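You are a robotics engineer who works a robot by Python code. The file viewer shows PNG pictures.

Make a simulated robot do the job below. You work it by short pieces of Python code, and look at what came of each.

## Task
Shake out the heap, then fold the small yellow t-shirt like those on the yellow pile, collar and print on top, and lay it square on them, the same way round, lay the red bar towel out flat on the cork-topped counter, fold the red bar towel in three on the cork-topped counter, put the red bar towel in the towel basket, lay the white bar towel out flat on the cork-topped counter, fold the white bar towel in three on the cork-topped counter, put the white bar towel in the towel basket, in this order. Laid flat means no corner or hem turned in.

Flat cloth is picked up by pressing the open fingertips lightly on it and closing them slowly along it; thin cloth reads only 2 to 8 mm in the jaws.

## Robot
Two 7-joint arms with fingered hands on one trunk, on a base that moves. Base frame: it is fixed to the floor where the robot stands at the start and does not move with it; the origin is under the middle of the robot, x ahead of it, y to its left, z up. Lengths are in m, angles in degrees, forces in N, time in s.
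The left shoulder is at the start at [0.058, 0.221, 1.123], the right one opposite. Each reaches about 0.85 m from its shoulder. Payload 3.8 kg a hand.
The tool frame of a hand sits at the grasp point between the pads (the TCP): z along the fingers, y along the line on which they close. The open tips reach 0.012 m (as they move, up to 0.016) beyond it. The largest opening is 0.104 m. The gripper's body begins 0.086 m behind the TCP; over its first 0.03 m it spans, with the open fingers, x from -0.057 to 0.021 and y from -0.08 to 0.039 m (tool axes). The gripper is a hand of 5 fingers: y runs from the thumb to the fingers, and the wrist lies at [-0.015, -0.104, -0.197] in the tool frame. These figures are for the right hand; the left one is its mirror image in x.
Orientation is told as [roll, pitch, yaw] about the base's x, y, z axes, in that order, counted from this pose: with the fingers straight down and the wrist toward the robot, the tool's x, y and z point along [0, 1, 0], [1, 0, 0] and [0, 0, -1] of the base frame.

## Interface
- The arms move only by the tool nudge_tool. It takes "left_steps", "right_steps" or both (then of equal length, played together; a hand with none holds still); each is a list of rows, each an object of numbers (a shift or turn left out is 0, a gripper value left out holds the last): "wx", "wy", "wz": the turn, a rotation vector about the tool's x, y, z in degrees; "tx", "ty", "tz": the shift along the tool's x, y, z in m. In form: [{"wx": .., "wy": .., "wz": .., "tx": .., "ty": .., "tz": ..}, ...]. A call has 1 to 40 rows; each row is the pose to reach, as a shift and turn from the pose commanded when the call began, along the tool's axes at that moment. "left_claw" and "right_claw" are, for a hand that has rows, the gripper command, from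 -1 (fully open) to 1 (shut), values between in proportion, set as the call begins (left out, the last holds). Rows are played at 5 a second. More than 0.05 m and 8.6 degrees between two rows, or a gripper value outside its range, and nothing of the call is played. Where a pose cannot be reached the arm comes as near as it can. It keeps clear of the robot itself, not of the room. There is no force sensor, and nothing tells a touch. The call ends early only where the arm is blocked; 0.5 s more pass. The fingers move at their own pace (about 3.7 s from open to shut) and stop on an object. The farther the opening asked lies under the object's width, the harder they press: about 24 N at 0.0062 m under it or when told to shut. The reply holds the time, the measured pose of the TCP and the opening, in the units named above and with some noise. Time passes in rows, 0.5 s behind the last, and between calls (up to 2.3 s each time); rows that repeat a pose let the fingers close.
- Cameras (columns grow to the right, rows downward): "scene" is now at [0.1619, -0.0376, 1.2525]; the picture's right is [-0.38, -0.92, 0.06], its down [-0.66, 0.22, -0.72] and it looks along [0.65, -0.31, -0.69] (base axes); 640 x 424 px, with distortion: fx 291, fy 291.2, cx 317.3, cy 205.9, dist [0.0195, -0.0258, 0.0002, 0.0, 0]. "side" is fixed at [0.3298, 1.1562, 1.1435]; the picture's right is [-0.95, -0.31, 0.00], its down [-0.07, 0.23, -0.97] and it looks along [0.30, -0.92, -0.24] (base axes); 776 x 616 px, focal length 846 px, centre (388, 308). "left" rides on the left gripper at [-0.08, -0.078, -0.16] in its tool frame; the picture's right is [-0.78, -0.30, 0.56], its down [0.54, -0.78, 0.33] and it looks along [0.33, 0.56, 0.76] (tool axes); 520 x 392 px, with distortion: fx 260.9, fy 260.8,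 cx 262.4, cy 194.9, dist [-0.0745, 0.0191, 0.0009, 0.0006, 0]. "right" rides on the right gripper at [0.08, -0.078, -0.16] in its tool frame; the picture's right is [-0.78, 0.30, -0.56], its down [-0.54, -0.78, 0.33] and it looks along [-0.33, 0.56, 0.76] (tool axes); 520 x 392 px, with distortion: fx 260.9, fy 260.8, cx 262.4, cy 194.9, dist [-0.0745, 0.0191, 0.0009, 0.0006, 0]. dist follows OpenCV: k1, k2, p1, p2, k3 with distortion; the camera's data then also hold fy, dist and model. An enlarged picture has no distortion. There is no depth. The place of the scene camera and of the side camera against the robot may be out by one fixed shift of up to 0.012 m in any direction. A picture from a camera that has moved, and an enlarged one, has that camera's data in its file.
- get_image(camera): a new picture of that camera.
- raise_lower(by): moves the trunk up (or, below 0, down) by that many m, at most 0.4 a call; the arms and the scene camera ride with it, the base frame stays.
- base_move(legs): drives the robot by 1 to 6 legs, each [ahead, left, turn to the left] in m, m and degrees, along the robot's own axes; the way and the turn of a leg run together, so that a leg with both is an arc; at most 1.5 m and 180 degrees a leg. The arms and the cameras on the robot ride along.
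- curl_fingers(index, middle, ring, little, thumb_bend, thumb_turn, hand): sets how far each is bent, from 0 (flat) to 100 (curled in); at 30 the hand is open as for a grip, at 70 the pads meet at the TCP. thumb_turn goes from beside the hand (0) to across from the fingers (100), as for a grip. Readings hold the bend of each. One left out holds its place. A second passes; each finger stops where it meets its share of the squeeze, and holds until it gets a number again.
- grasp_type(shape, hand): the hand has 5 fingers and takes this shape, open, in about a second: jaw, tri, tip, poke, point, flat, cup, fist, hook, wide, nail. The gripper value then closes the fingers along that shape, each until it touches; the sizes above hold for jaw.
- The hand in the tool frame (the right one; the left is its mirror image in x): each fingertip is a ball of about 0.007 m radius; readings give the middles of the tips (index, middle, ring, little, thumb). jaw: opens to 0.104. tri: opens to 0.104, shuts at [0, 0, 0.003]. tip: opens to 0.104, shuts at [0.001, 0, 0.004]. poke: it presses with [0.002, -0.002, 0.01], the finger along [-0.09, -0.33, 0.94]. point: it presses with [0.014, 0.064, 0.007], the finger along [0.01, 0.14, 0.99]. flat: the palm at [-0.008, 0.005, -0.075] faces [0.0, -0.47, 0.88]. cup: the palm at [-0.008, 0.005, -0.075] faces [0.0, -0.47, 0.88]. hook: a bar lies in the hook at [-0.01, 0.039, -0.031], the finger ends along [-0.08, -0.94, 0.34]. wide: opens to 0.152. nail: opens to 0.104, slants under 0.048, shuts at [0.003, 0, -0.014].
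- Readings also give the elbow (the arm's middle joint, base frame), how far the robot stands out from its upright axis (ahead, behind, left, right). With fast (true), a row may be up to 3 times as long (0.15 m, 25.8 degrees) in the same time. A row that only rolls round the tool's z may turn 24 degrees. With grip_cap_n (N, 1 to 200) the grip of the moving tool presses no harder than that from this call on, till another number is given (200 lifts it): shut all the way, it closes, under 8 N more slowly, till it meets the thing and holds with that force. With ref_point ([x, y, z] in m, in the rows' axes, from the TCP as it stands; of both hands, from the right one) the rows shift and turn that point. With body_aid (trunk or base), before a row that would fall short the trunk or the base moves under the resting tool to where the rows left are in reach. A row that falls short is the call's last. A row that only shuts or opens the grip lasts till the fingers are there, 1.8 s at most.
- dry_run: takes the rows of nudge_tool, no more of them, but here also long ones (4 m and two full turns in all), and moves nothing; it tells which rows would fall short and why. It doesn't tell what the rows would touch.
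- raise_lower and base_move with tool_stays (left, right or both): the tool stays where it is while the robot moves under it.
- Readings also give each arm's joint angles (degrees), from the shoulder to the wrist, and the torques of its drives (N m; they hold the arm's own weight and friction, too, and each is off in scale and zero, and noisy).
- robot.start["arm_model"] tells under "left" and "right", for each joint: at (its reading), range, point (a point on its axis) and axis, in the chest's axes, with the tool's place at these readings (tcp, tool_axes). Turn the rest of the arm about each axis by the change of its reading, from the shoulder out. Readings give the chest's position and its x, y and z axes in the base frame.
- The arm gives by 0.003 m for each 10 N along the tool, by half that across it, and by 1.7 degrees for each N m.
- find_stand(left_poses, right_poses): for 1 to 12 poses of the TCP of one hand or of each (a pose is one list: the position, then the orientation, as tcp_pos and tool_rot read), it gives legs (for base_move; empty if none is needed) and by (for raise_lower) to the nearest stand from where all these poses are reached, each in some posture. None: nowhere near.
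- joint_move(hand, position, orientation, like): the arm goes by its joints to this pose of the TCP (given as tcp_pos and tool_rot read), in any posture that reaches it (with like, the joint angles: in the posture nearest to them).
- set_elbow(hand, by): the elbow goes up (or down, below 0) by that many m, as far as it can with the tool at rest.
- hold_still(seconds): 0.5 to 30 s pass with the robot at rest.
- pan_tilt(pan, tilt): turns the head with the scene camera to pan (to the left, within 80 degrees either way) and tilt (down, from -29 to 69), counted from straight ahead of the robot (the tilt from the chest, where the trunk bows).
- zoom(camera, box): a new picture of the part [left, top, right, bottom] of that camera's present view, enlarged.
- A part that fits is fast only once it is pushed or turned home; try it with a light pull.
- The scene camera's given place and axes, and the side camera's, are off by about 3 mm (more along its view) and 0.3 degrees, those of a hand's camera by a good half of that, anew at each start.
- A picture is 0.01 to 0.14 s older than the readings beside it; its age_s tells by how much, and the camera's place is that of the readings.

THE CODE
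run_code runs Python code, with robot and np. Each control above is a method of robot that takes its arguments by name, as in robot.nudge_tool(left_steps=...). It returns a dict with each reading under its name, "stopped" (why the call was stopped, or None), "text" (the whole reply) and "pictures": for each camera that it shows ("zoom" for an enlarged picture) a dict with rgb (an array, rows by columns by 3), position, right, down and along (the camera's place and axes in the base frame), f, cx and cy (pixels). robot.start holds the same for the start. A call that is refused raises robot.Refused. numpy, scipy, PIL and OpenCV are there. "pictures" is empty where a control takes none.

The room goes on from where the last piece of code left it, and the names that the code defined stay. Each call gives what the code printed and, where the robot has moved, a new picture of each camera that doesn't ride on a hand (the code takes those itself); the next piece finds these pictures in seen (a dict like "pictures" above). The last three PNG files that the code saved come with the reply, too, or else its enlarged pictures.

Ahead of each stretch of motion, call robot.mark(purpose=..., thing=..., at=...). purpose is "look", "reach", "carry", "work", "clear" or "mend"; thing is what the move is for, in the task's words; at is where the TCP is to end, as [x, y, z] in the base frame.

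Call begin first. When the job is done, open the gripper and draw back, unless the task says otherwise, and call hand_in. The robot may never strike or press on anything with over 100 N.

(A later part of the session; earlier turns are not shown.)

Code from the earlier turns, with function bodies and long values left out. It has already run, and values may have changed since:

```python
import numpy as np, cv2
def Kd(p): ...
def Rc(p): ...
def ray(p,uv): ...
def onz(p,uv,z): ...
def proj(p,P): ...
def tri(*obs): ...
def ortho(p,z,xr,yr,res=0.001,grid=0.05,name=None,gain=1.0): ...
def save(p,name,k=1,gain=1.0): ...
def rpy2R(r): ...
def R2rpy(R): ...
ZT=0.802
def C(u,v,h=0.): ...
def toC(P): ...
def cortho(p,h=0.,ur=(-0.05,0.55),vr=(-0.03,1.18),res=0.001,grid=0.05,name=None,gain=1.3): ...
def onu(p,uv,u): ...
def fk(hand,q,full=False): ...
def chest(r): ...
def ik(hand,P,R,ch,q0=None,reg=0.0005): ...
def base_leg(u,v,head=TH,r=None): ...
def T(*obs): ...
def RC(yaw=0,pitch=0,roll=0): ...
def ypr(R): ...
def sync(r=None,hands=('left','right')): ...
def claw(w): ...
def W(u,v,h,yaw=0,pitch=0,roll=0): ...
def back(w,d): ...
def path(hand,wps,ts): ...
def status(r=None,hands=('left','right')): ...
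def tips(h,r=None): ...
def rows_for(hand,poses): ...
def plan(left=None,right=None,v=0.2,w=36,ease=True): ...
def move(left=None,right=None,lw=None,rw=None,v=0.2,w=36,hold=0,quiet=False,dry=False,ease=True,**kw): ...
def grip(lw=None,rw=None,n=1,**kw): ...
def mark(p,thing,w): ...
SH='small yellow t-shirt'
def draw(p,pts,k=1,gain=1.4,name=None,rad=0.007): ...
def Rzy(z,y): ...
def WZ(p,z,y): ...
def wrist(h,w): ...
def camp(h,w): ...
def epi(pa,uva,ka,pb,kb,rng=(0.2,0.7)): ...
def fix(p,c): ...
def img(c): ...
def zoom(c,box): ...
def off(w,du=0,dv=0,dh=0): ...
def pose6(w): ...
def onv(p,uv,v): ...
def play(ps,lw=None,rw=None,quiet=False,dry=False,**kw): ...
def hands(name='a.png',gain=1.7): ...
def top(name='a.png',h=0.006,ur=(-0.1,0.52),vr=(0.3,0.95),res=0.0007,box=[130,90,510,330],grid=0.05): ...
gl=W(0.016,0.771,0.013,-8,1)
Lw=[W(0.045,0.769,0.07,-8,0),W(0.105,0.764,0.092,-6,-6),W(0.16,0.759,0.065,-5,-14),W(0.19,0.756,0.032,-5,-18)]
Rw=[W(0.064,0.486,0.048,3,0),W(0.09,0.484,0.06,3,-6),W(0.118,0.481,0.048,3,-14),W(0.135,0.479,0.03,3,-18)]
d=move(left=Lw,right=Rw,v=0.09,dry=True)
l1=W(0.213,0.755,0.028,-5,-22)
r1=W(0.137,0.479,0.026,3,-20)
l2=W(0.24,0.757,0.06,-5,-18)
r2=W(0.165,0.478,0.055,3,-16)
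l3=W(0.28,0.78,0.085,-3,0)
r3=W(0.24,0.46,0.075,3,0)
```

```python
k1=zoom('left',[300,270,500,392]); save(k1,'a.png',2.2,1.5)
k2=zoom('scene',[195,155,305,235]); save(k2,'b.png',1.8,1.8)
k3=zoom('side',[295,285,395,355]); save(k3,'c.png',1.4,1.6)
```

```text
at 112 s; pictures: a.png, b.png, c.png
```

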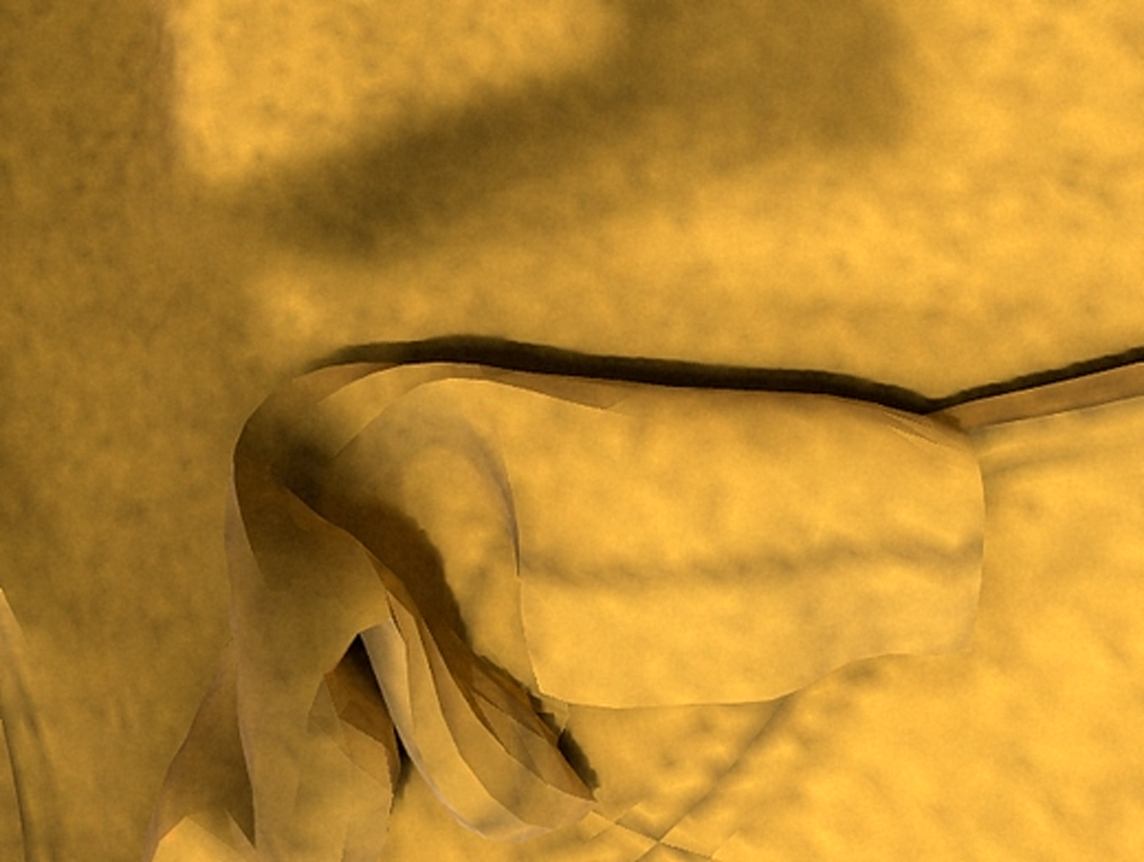

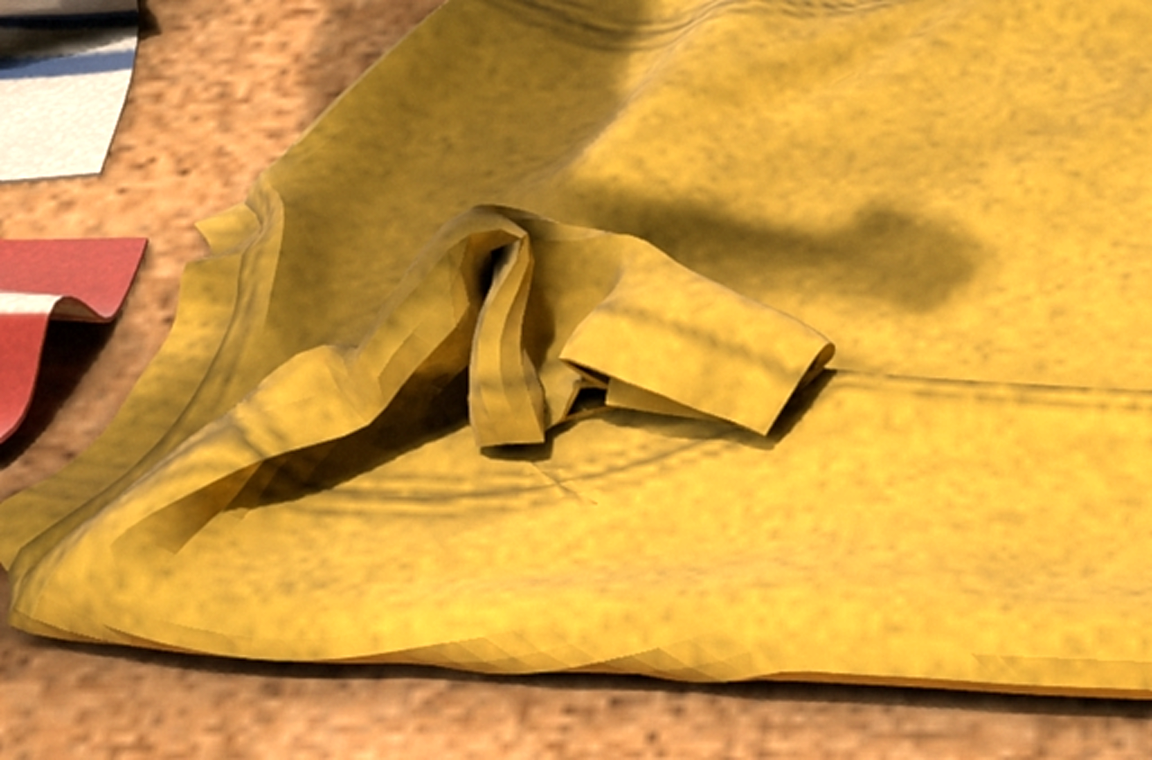

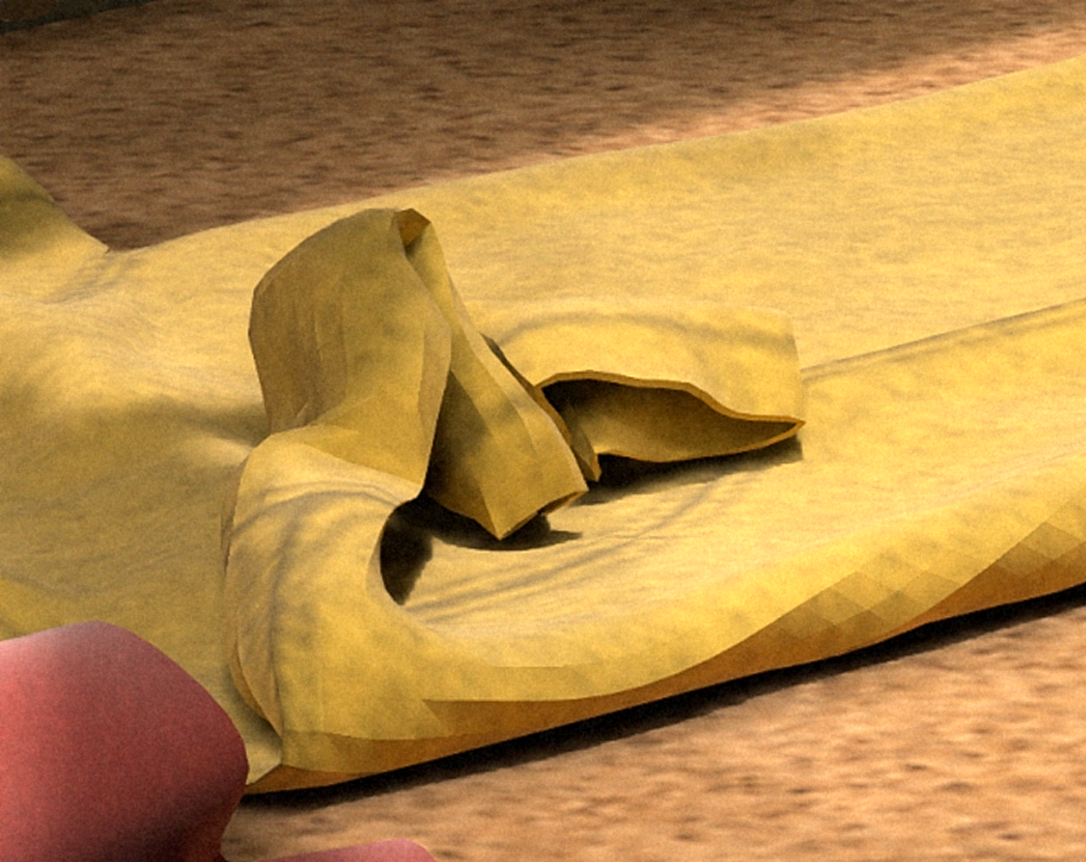

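```python
print('tipL',T((k2,(481,446),1.8),(k3,(500,538),1.4)))
print('tipR',T((k2,(543,440),1.8),(k3,(585,490),1.4),(k1,(597,800),2.2)))
print('peak',T((k2,(525,235),1.8),(k3,(425,212),1.4),(k1,(275,485),2.2)))
print('tail inner',T((k2,(562,357),1.8),(k3,(540,385),1.4),(k1,(540,695),2.2)))
print('tail corner',T((k2,(767,433),1.8),(k3,(803,424),1.4),(k1,(972,652),2.2)))
print('tail fold end',T((k2,(832,347),1.8),(k3,(790,315),1.4),(k1,(980,455),2.2)))
print('shoulder',T((k2,(380,410),1.8),(k3,(418,497),1.4)))
```

```text
tipL (array([0.1686, 0.7803, 0.0127]), [0.0013, 0.0013])
tipR (array([0.1651, 0.7624, 0.0168]), [0.0042, 0.0026, 0.0058])
peak (array([0.2007, 0.7662, 0.0492]), [0.0041, 0.0043, 0.0049])
tail inner (array([0.1776, 0.7587, 0.0291]), [0.0038, 0.0023, 0.0051])
tail corner (array([0.1667, 0.7155, 0.0174]), [0.0034, 0.0031, 0.0054])
tail fold end (array([0.1826, 0.7017, 0.028 ]), [0.0033, 0.0023, 0.0047])
shoulder (array([0.1672, 0.7988, 0.0235]), [0.0027, 0.0027])
at 112 s; pictures: none, as the robot has not moved
```

```python
g0=W(0.172,0.757,0.0375,-15,35); g1=W(0.184,0.757,0.0295,-15,35)
ws=[W(0.20,0.765,0.095,-10,20),W(0.158,0.76,0.062,-15,35),g0]
d=move(left=ws,dry=True)
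mark('mend',SH,g1)
move(left=ws,v=[0.16,0.12,0.05],lw=0.036)
save(zoom('left',[200,130,400,330]),'a.png',2,1.5)
r=move(left=[g1],lw=0,v=0.018,hold=3)
save(zoom('left',[200,130,400,330]),'b.png',2,1.5); save(zoom('side',[295,265,415,355]),'c.png',1.4,1.6)
```

```text
dry 8 rows: every row is in reach
left 
t 114.1
left tcp [0.1723 0.7575 0.038 ] ypr [-14.9  35.   -0.3] err [0.5 0.4 0.5] open 0.0345 elb [-0.21  1.08  0.22] q [64, 59, -81, 115, -13, -42, 88]
t 116.4
left tcp [0.184  0.7578 0.03  ] ypr [-14.8  35.   -0.3] err [0.3 0.8 0.5] open 0.0 elb [-0.2   1.07  0.22] q [63, 57, -81, 112, -14, -40, 89]
at 117 s; pictures: scene, side, a.png, b.png, c.png
```

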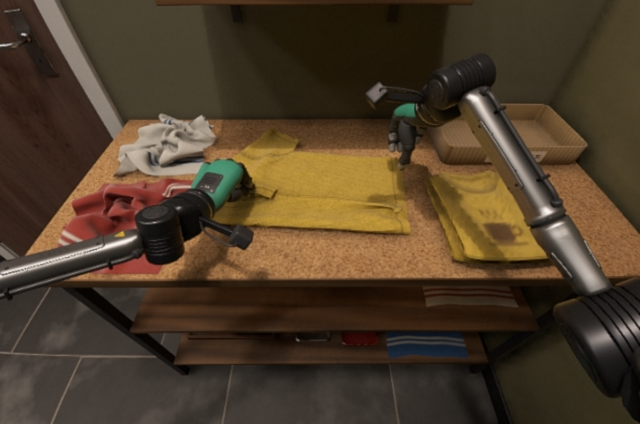

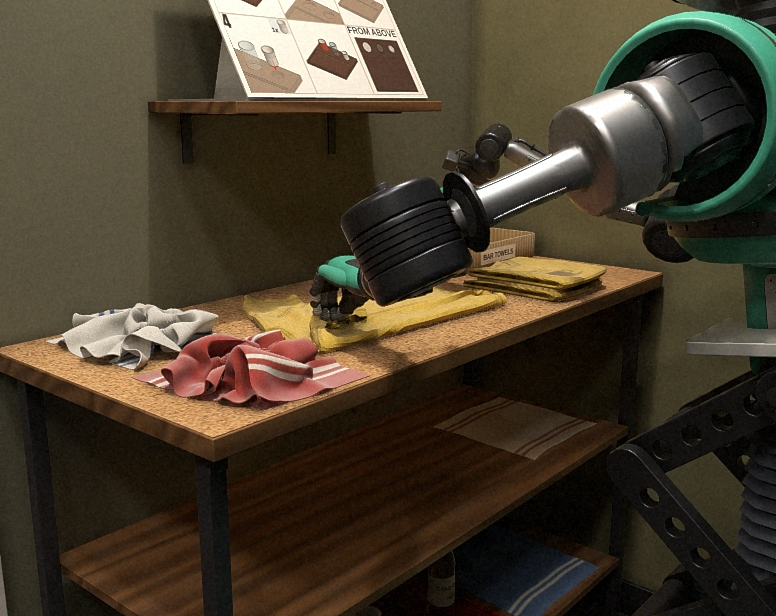

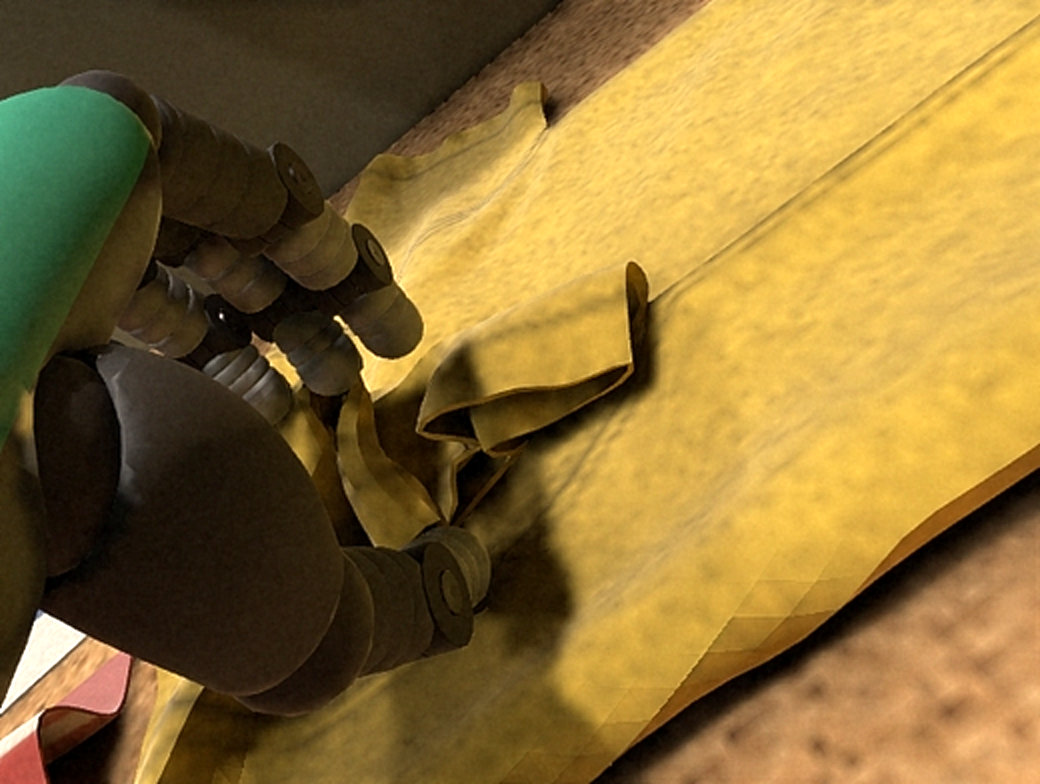

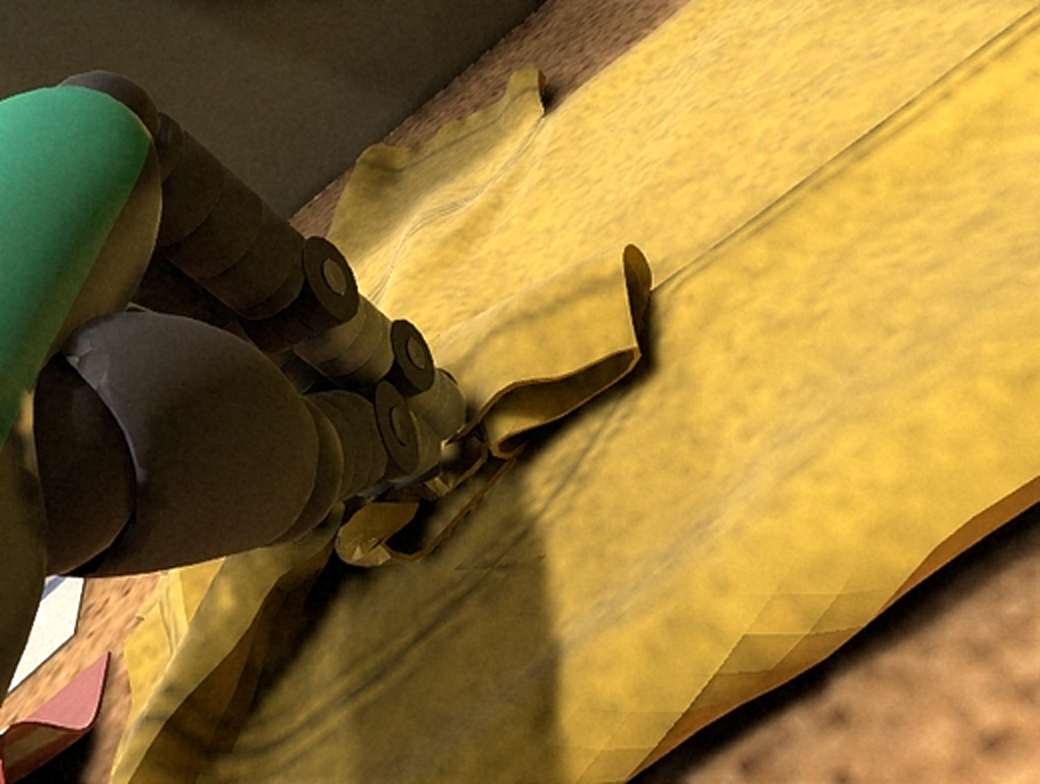

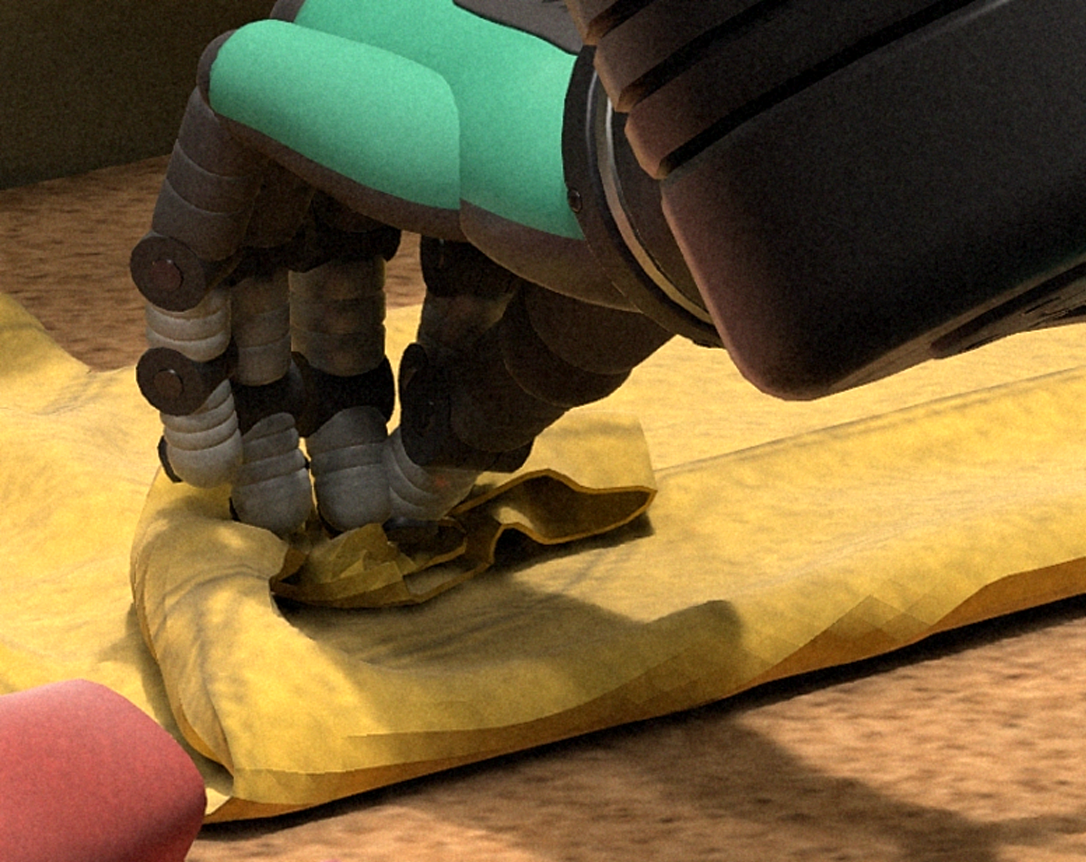

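```python
mark('mend',SH,W(0.245,0.755,0.03))
r=move(left=[W(0.192,0.757,0.05,-15,30),W(0.212,0.756,0.062,-13,22)],v=0.07)
save(zoom('left',[200,130,420,350]),'a.png',2,1.5); save(zoom('side',[280,255,415,355]),'b.png',1.4,1.6); save(zoom('scene',[195,135,315,235]),'c.png',1.6,1.7)
```

```text
t 119.2
left tcp [0.2119 0.7569 0.0621] ypr [-12.9  22.   -0.1] err [0.3 0.8 0.1] open 0.0 elb [-0.16  1.06  0.25] q [79, 53, -84, 107, 22, -46, 67]
at 121 s; pictures: scene, side, a.png, b.png, c.png
```

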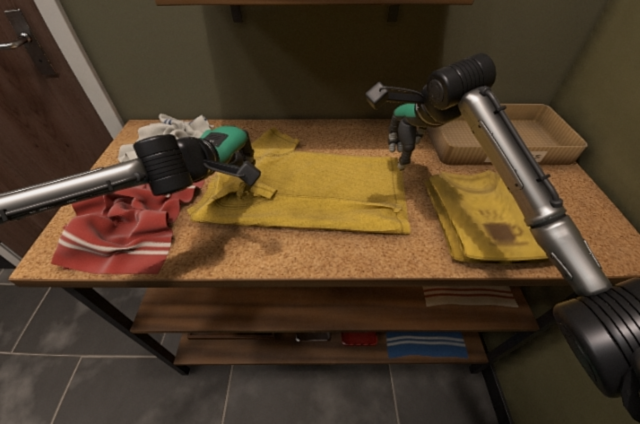

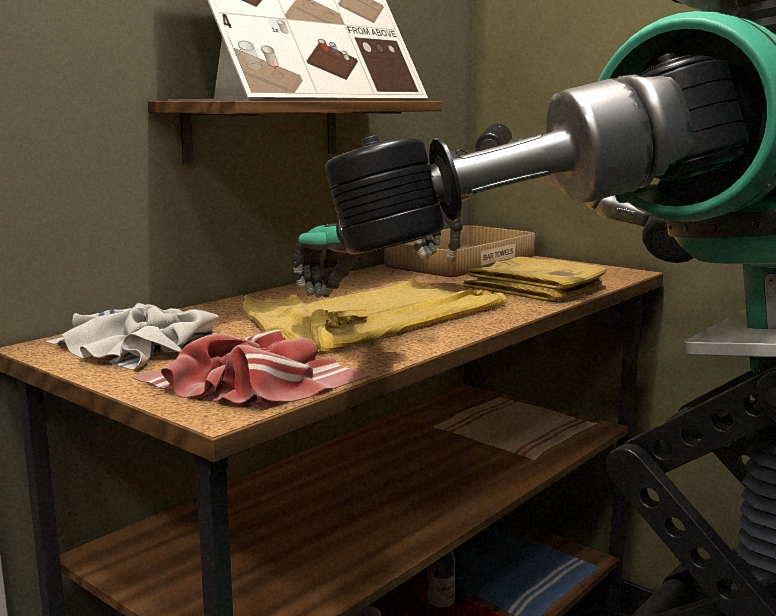

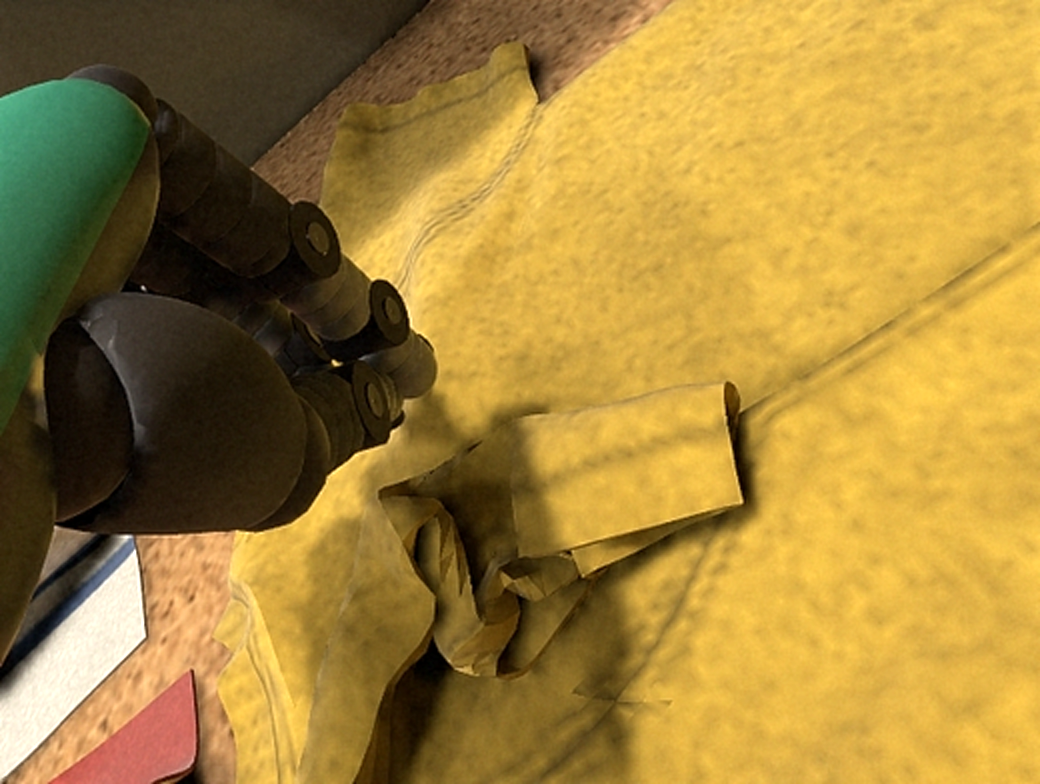

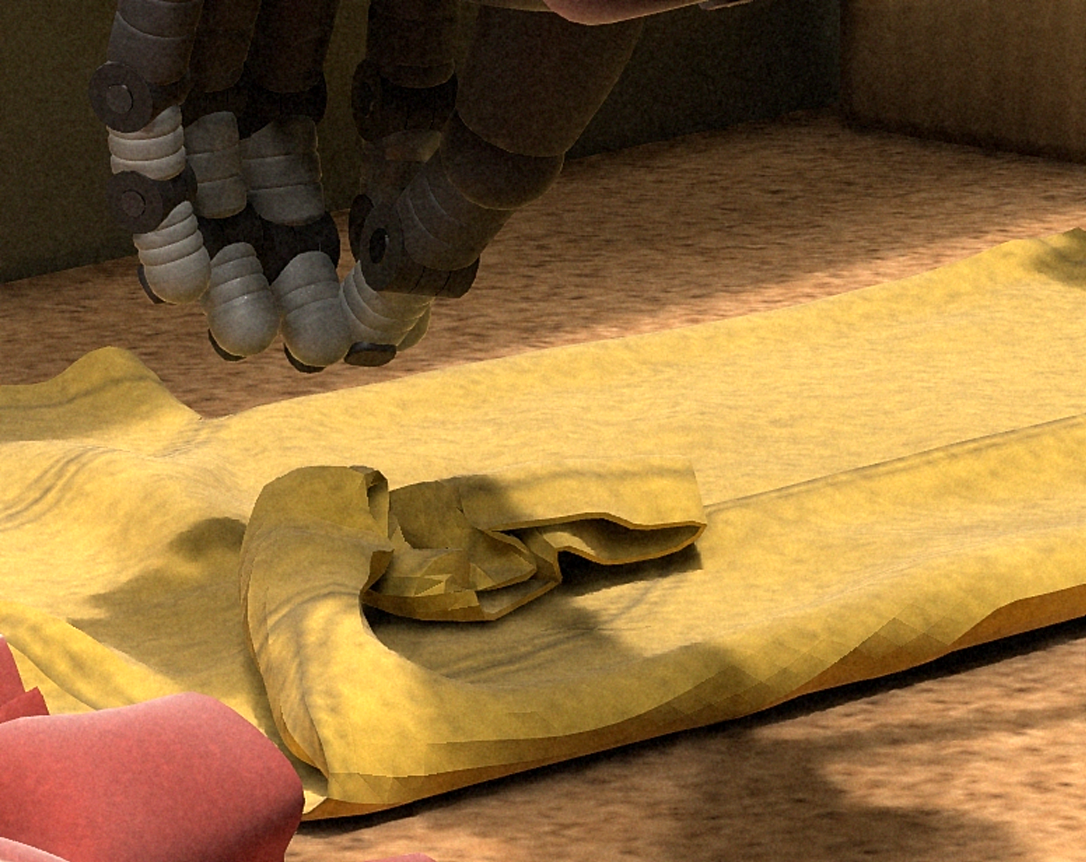

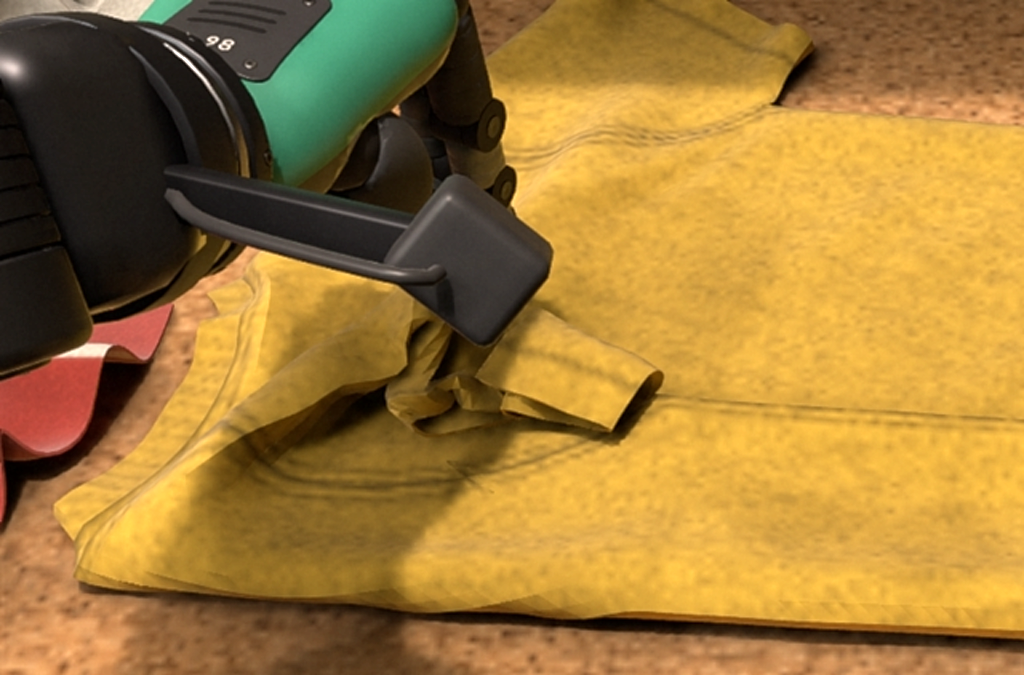

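```python
k1=zoom('left',[200,130,420,350]); k3=zoom('side',[280,255,415,355]); k2=zoom('scene',[195,135,315,235])
print('near rim',T((k1,(512,679),2),(k3,(495,619),1.4),(k2,(430,435),1.6)))
print('tail corner',T((k1,(743,504),2),(k3,(706,524),1.4),(k2,(612,430),1.6)))
print('tail inner',T((k1,(520,558),2),(k3,(497,528),1.4),(k2,(478,378),1.6)))
print('top edge',T((k1,(436,603),2),(k3,(391,550),1.4),(k2,(408,367),1.6)))
print('flap mark',T((k1,(572,693),2),(k2,(447,462),1.6)))
for h in (0.012,0.02,0.03):
    print(h,[toC(onz(k1,(a/2,b/2),ZT+h)).round(3).tolist() for a,b in ((478,675),(440,640),(445,515),(380,490),(512,679),(743,504))])
```

```text
near rim (array([0.1733, 0.7734, 0.0125]), [0.0032, 0.0008, 0.0038])
tail corner (array([0.1696, 0.7159, 0.0196]), [0.0053, 0.0018, 0.0038])
tail inner (array([0.1866, 0.7579, 0.0241]), [0.0044, 0.0004, 0.0042])
top edge (array([0.1924, 0.7803, 0.0229]), [0.0048, 0.0005, 0.0044])
flap mark (array([0.1548, 0.7613, 0.0237]), [0.0043, 0.0043])
0.012 [[0.176, 0.777, 0.012], [0.188, 0.783, 0.012], [0.216, 0.769, 0.012], [0.237, 0.784, 0.012], [0.171, 0.771, 0.012], [0.171, 0.712, 0.012]]
0.02 [[0.171, 0.774, 0.02], [0.183, 0.779, 0.02], [0.209, 0.766, 0.02], [0.228, 0.78, 0.02], [0.166, 0.768, 0.02], [0.166, 0.711, 0.02]]
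0.03 [[0.164, 0.77, 0.03], [0.175, 0.775, 0.03], [0.2, 0.763, 0.03], [0.218, 0.776, 0.03], [0.16, 0.764, 0.03], [0.16, 0.711, 0.03]]
at 124 s; pictures: 213_zoom.png, 214_zoom.png, 215_zoom.png
```

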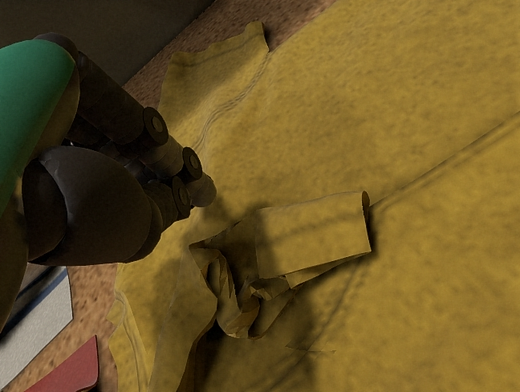

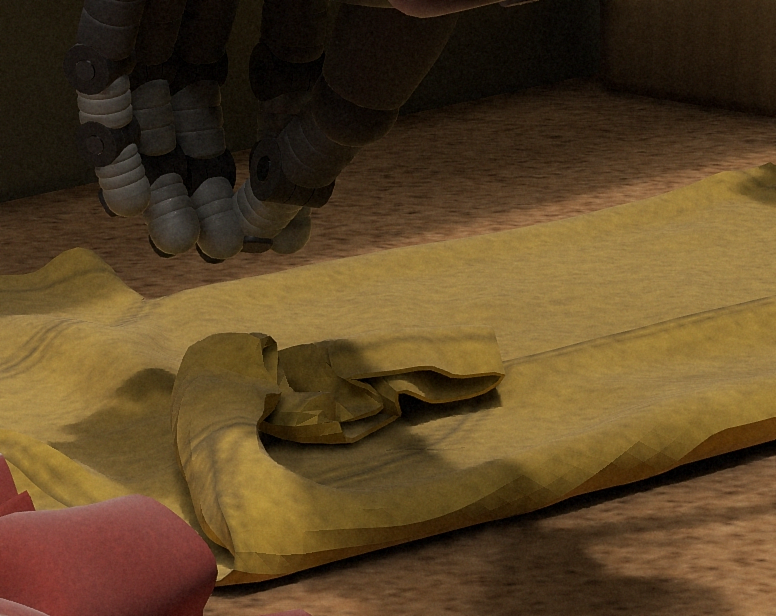

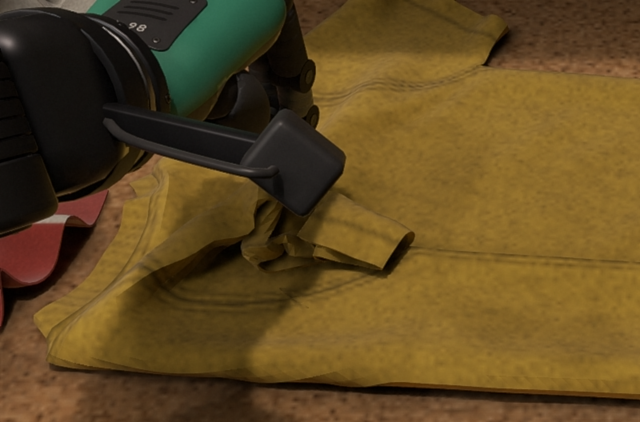

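```python
g0=W(0.180,0.766,0.0225,-10,12); g1=W(0.176,0.767,0.020,-10,12)
mark('mend',SH,g1)
move(left=[W(0.184,0.765,0.05,-10,14),g0],v=[0.05,0.05],lw=0.03)
save(zoom('left',[200,130,400,330]),'a.png',2,1.5)
r=move(left=[g1],lw=0,v=0.008,hold=3)
save(zoom('left',[200,130,400,330]),'b.png',2,1.5); save(zoom('side',[295,265,415,355]),'c.png',1.4,1.6)
```

```text
t 125.6
left tcp [0.1805 0.767  0.0222] ypr [-9.7 12.  -0.3] err [ 0.8  0.7 -0.3] open 0.0299 elb [-0.16  1.06  0.25] q [79, 53, -87, 107, 30, -52, 66]
t 127.5
left tcp [0.1762 0.7677 0.0208] ypr [-9.7 12.1 -0.2] err [0.4 0.5 0.8] open 0.0 elb [-0.16  1.06  0.25] q [79, 53, -87, 108, 30, -52, 66]
at 128 s; pictures: scene, side, a.png, b.png, c.png
```

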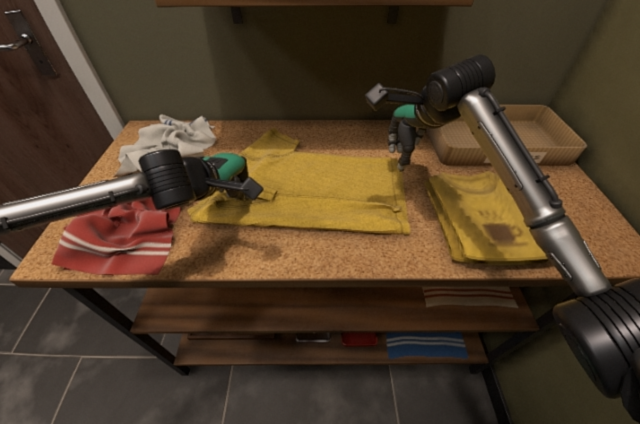

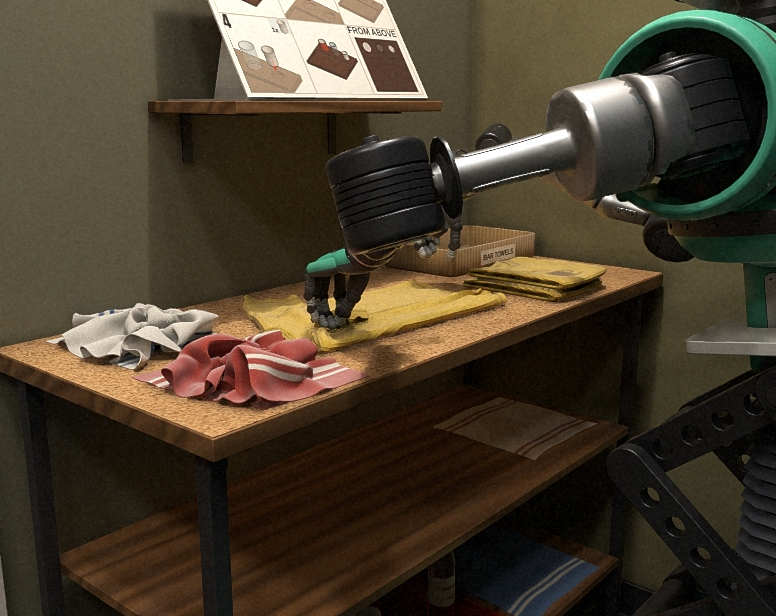

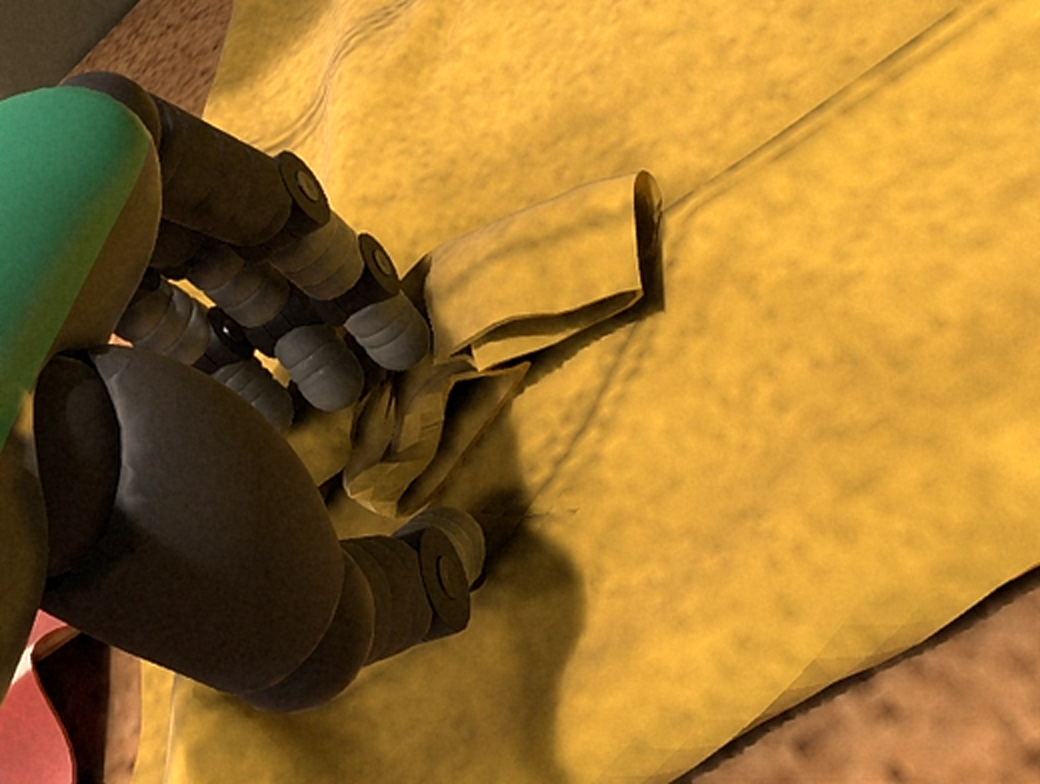

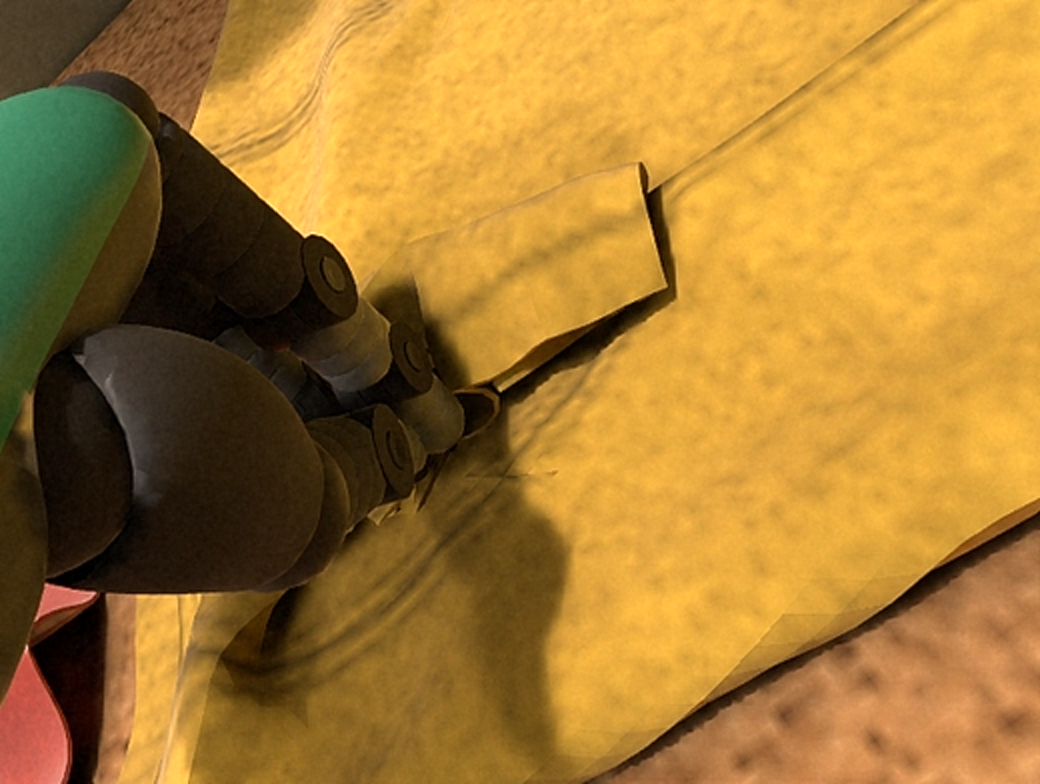

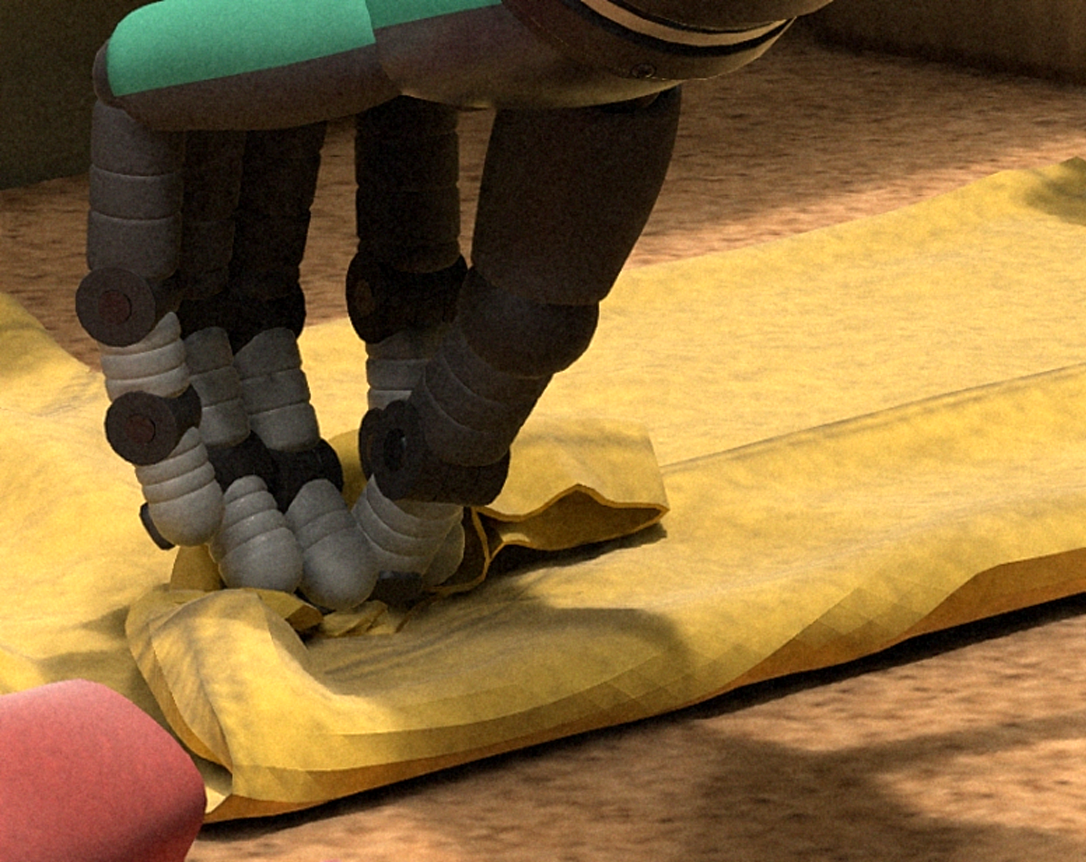

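```python
mark('reach',SH,W(0.29,0.74,0.07))
r=move(left=[W(0.185,0.767,0.045,-10,12),W(0.29,0.745,0.075,-25,8)],v=[0.07,0.16],lw=None)
save(zoom('side',[280,255,415,355]),'a.png',1.4,1.6); save(zoom('scene',[185,115,335,245]),'b.png',1.7,1.7); save(img('left'),'c.png',2,1.4)
for u in (0.33,0.35,0.37,0.39,0.41):
    d=robot.dry_run(left_steps=rows_for('left',[W(u,0.715,0.013,-35,1)])); print(u,d['text'].split('left fingertips')[0][:330])
```

```text
t 129.7
left tcp [0.2903 0.7465 0.0749] ypr [-24.9   7.9  -0.1] err [ 0.9  1.2 -0.1] open 0.0 elb [-0.1   0.99  0.28] q [90, 36, -86, 73, 70, -43, 18]
0.33 every row is in reach

0.35 left hand would fall short: row 1 (row 1: the arm is stretched; short by 0.011 m and 2.0 degrees; the last pose is in reach with the trunk moved by -0.15 m; with body_aid the robot looks for a place from which the rows are in reach)

0.37 left hand would fall short: row 1 (row 1: the arm is stretched; short by 0.028 m and 3.0 degrees; the last pose is in reach with the trunk moved by -0.2 m; with body_aid the robot looks for a place from which the rows are in reach)

0.39 left hand would fall short: row 1 (row 1: the arm is stretched; short by 0.044 m and 4.0 degrees; the last pose is in reach with the trunk moved by -0.1 m; with body_aid the robot looks for a place from which the rows are in reach)

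0.41 left hand would fall short: row 1 (row 1: the arm is stretched; short by 0.062 m and 5.0 degrees; the last pose is in reach with the trunk moved by -0.15 m; with body_aid the robot looks for a place from which the rows are in reach)
at 133 s; pictures: scene, side, a.png, b.png, c.png
```

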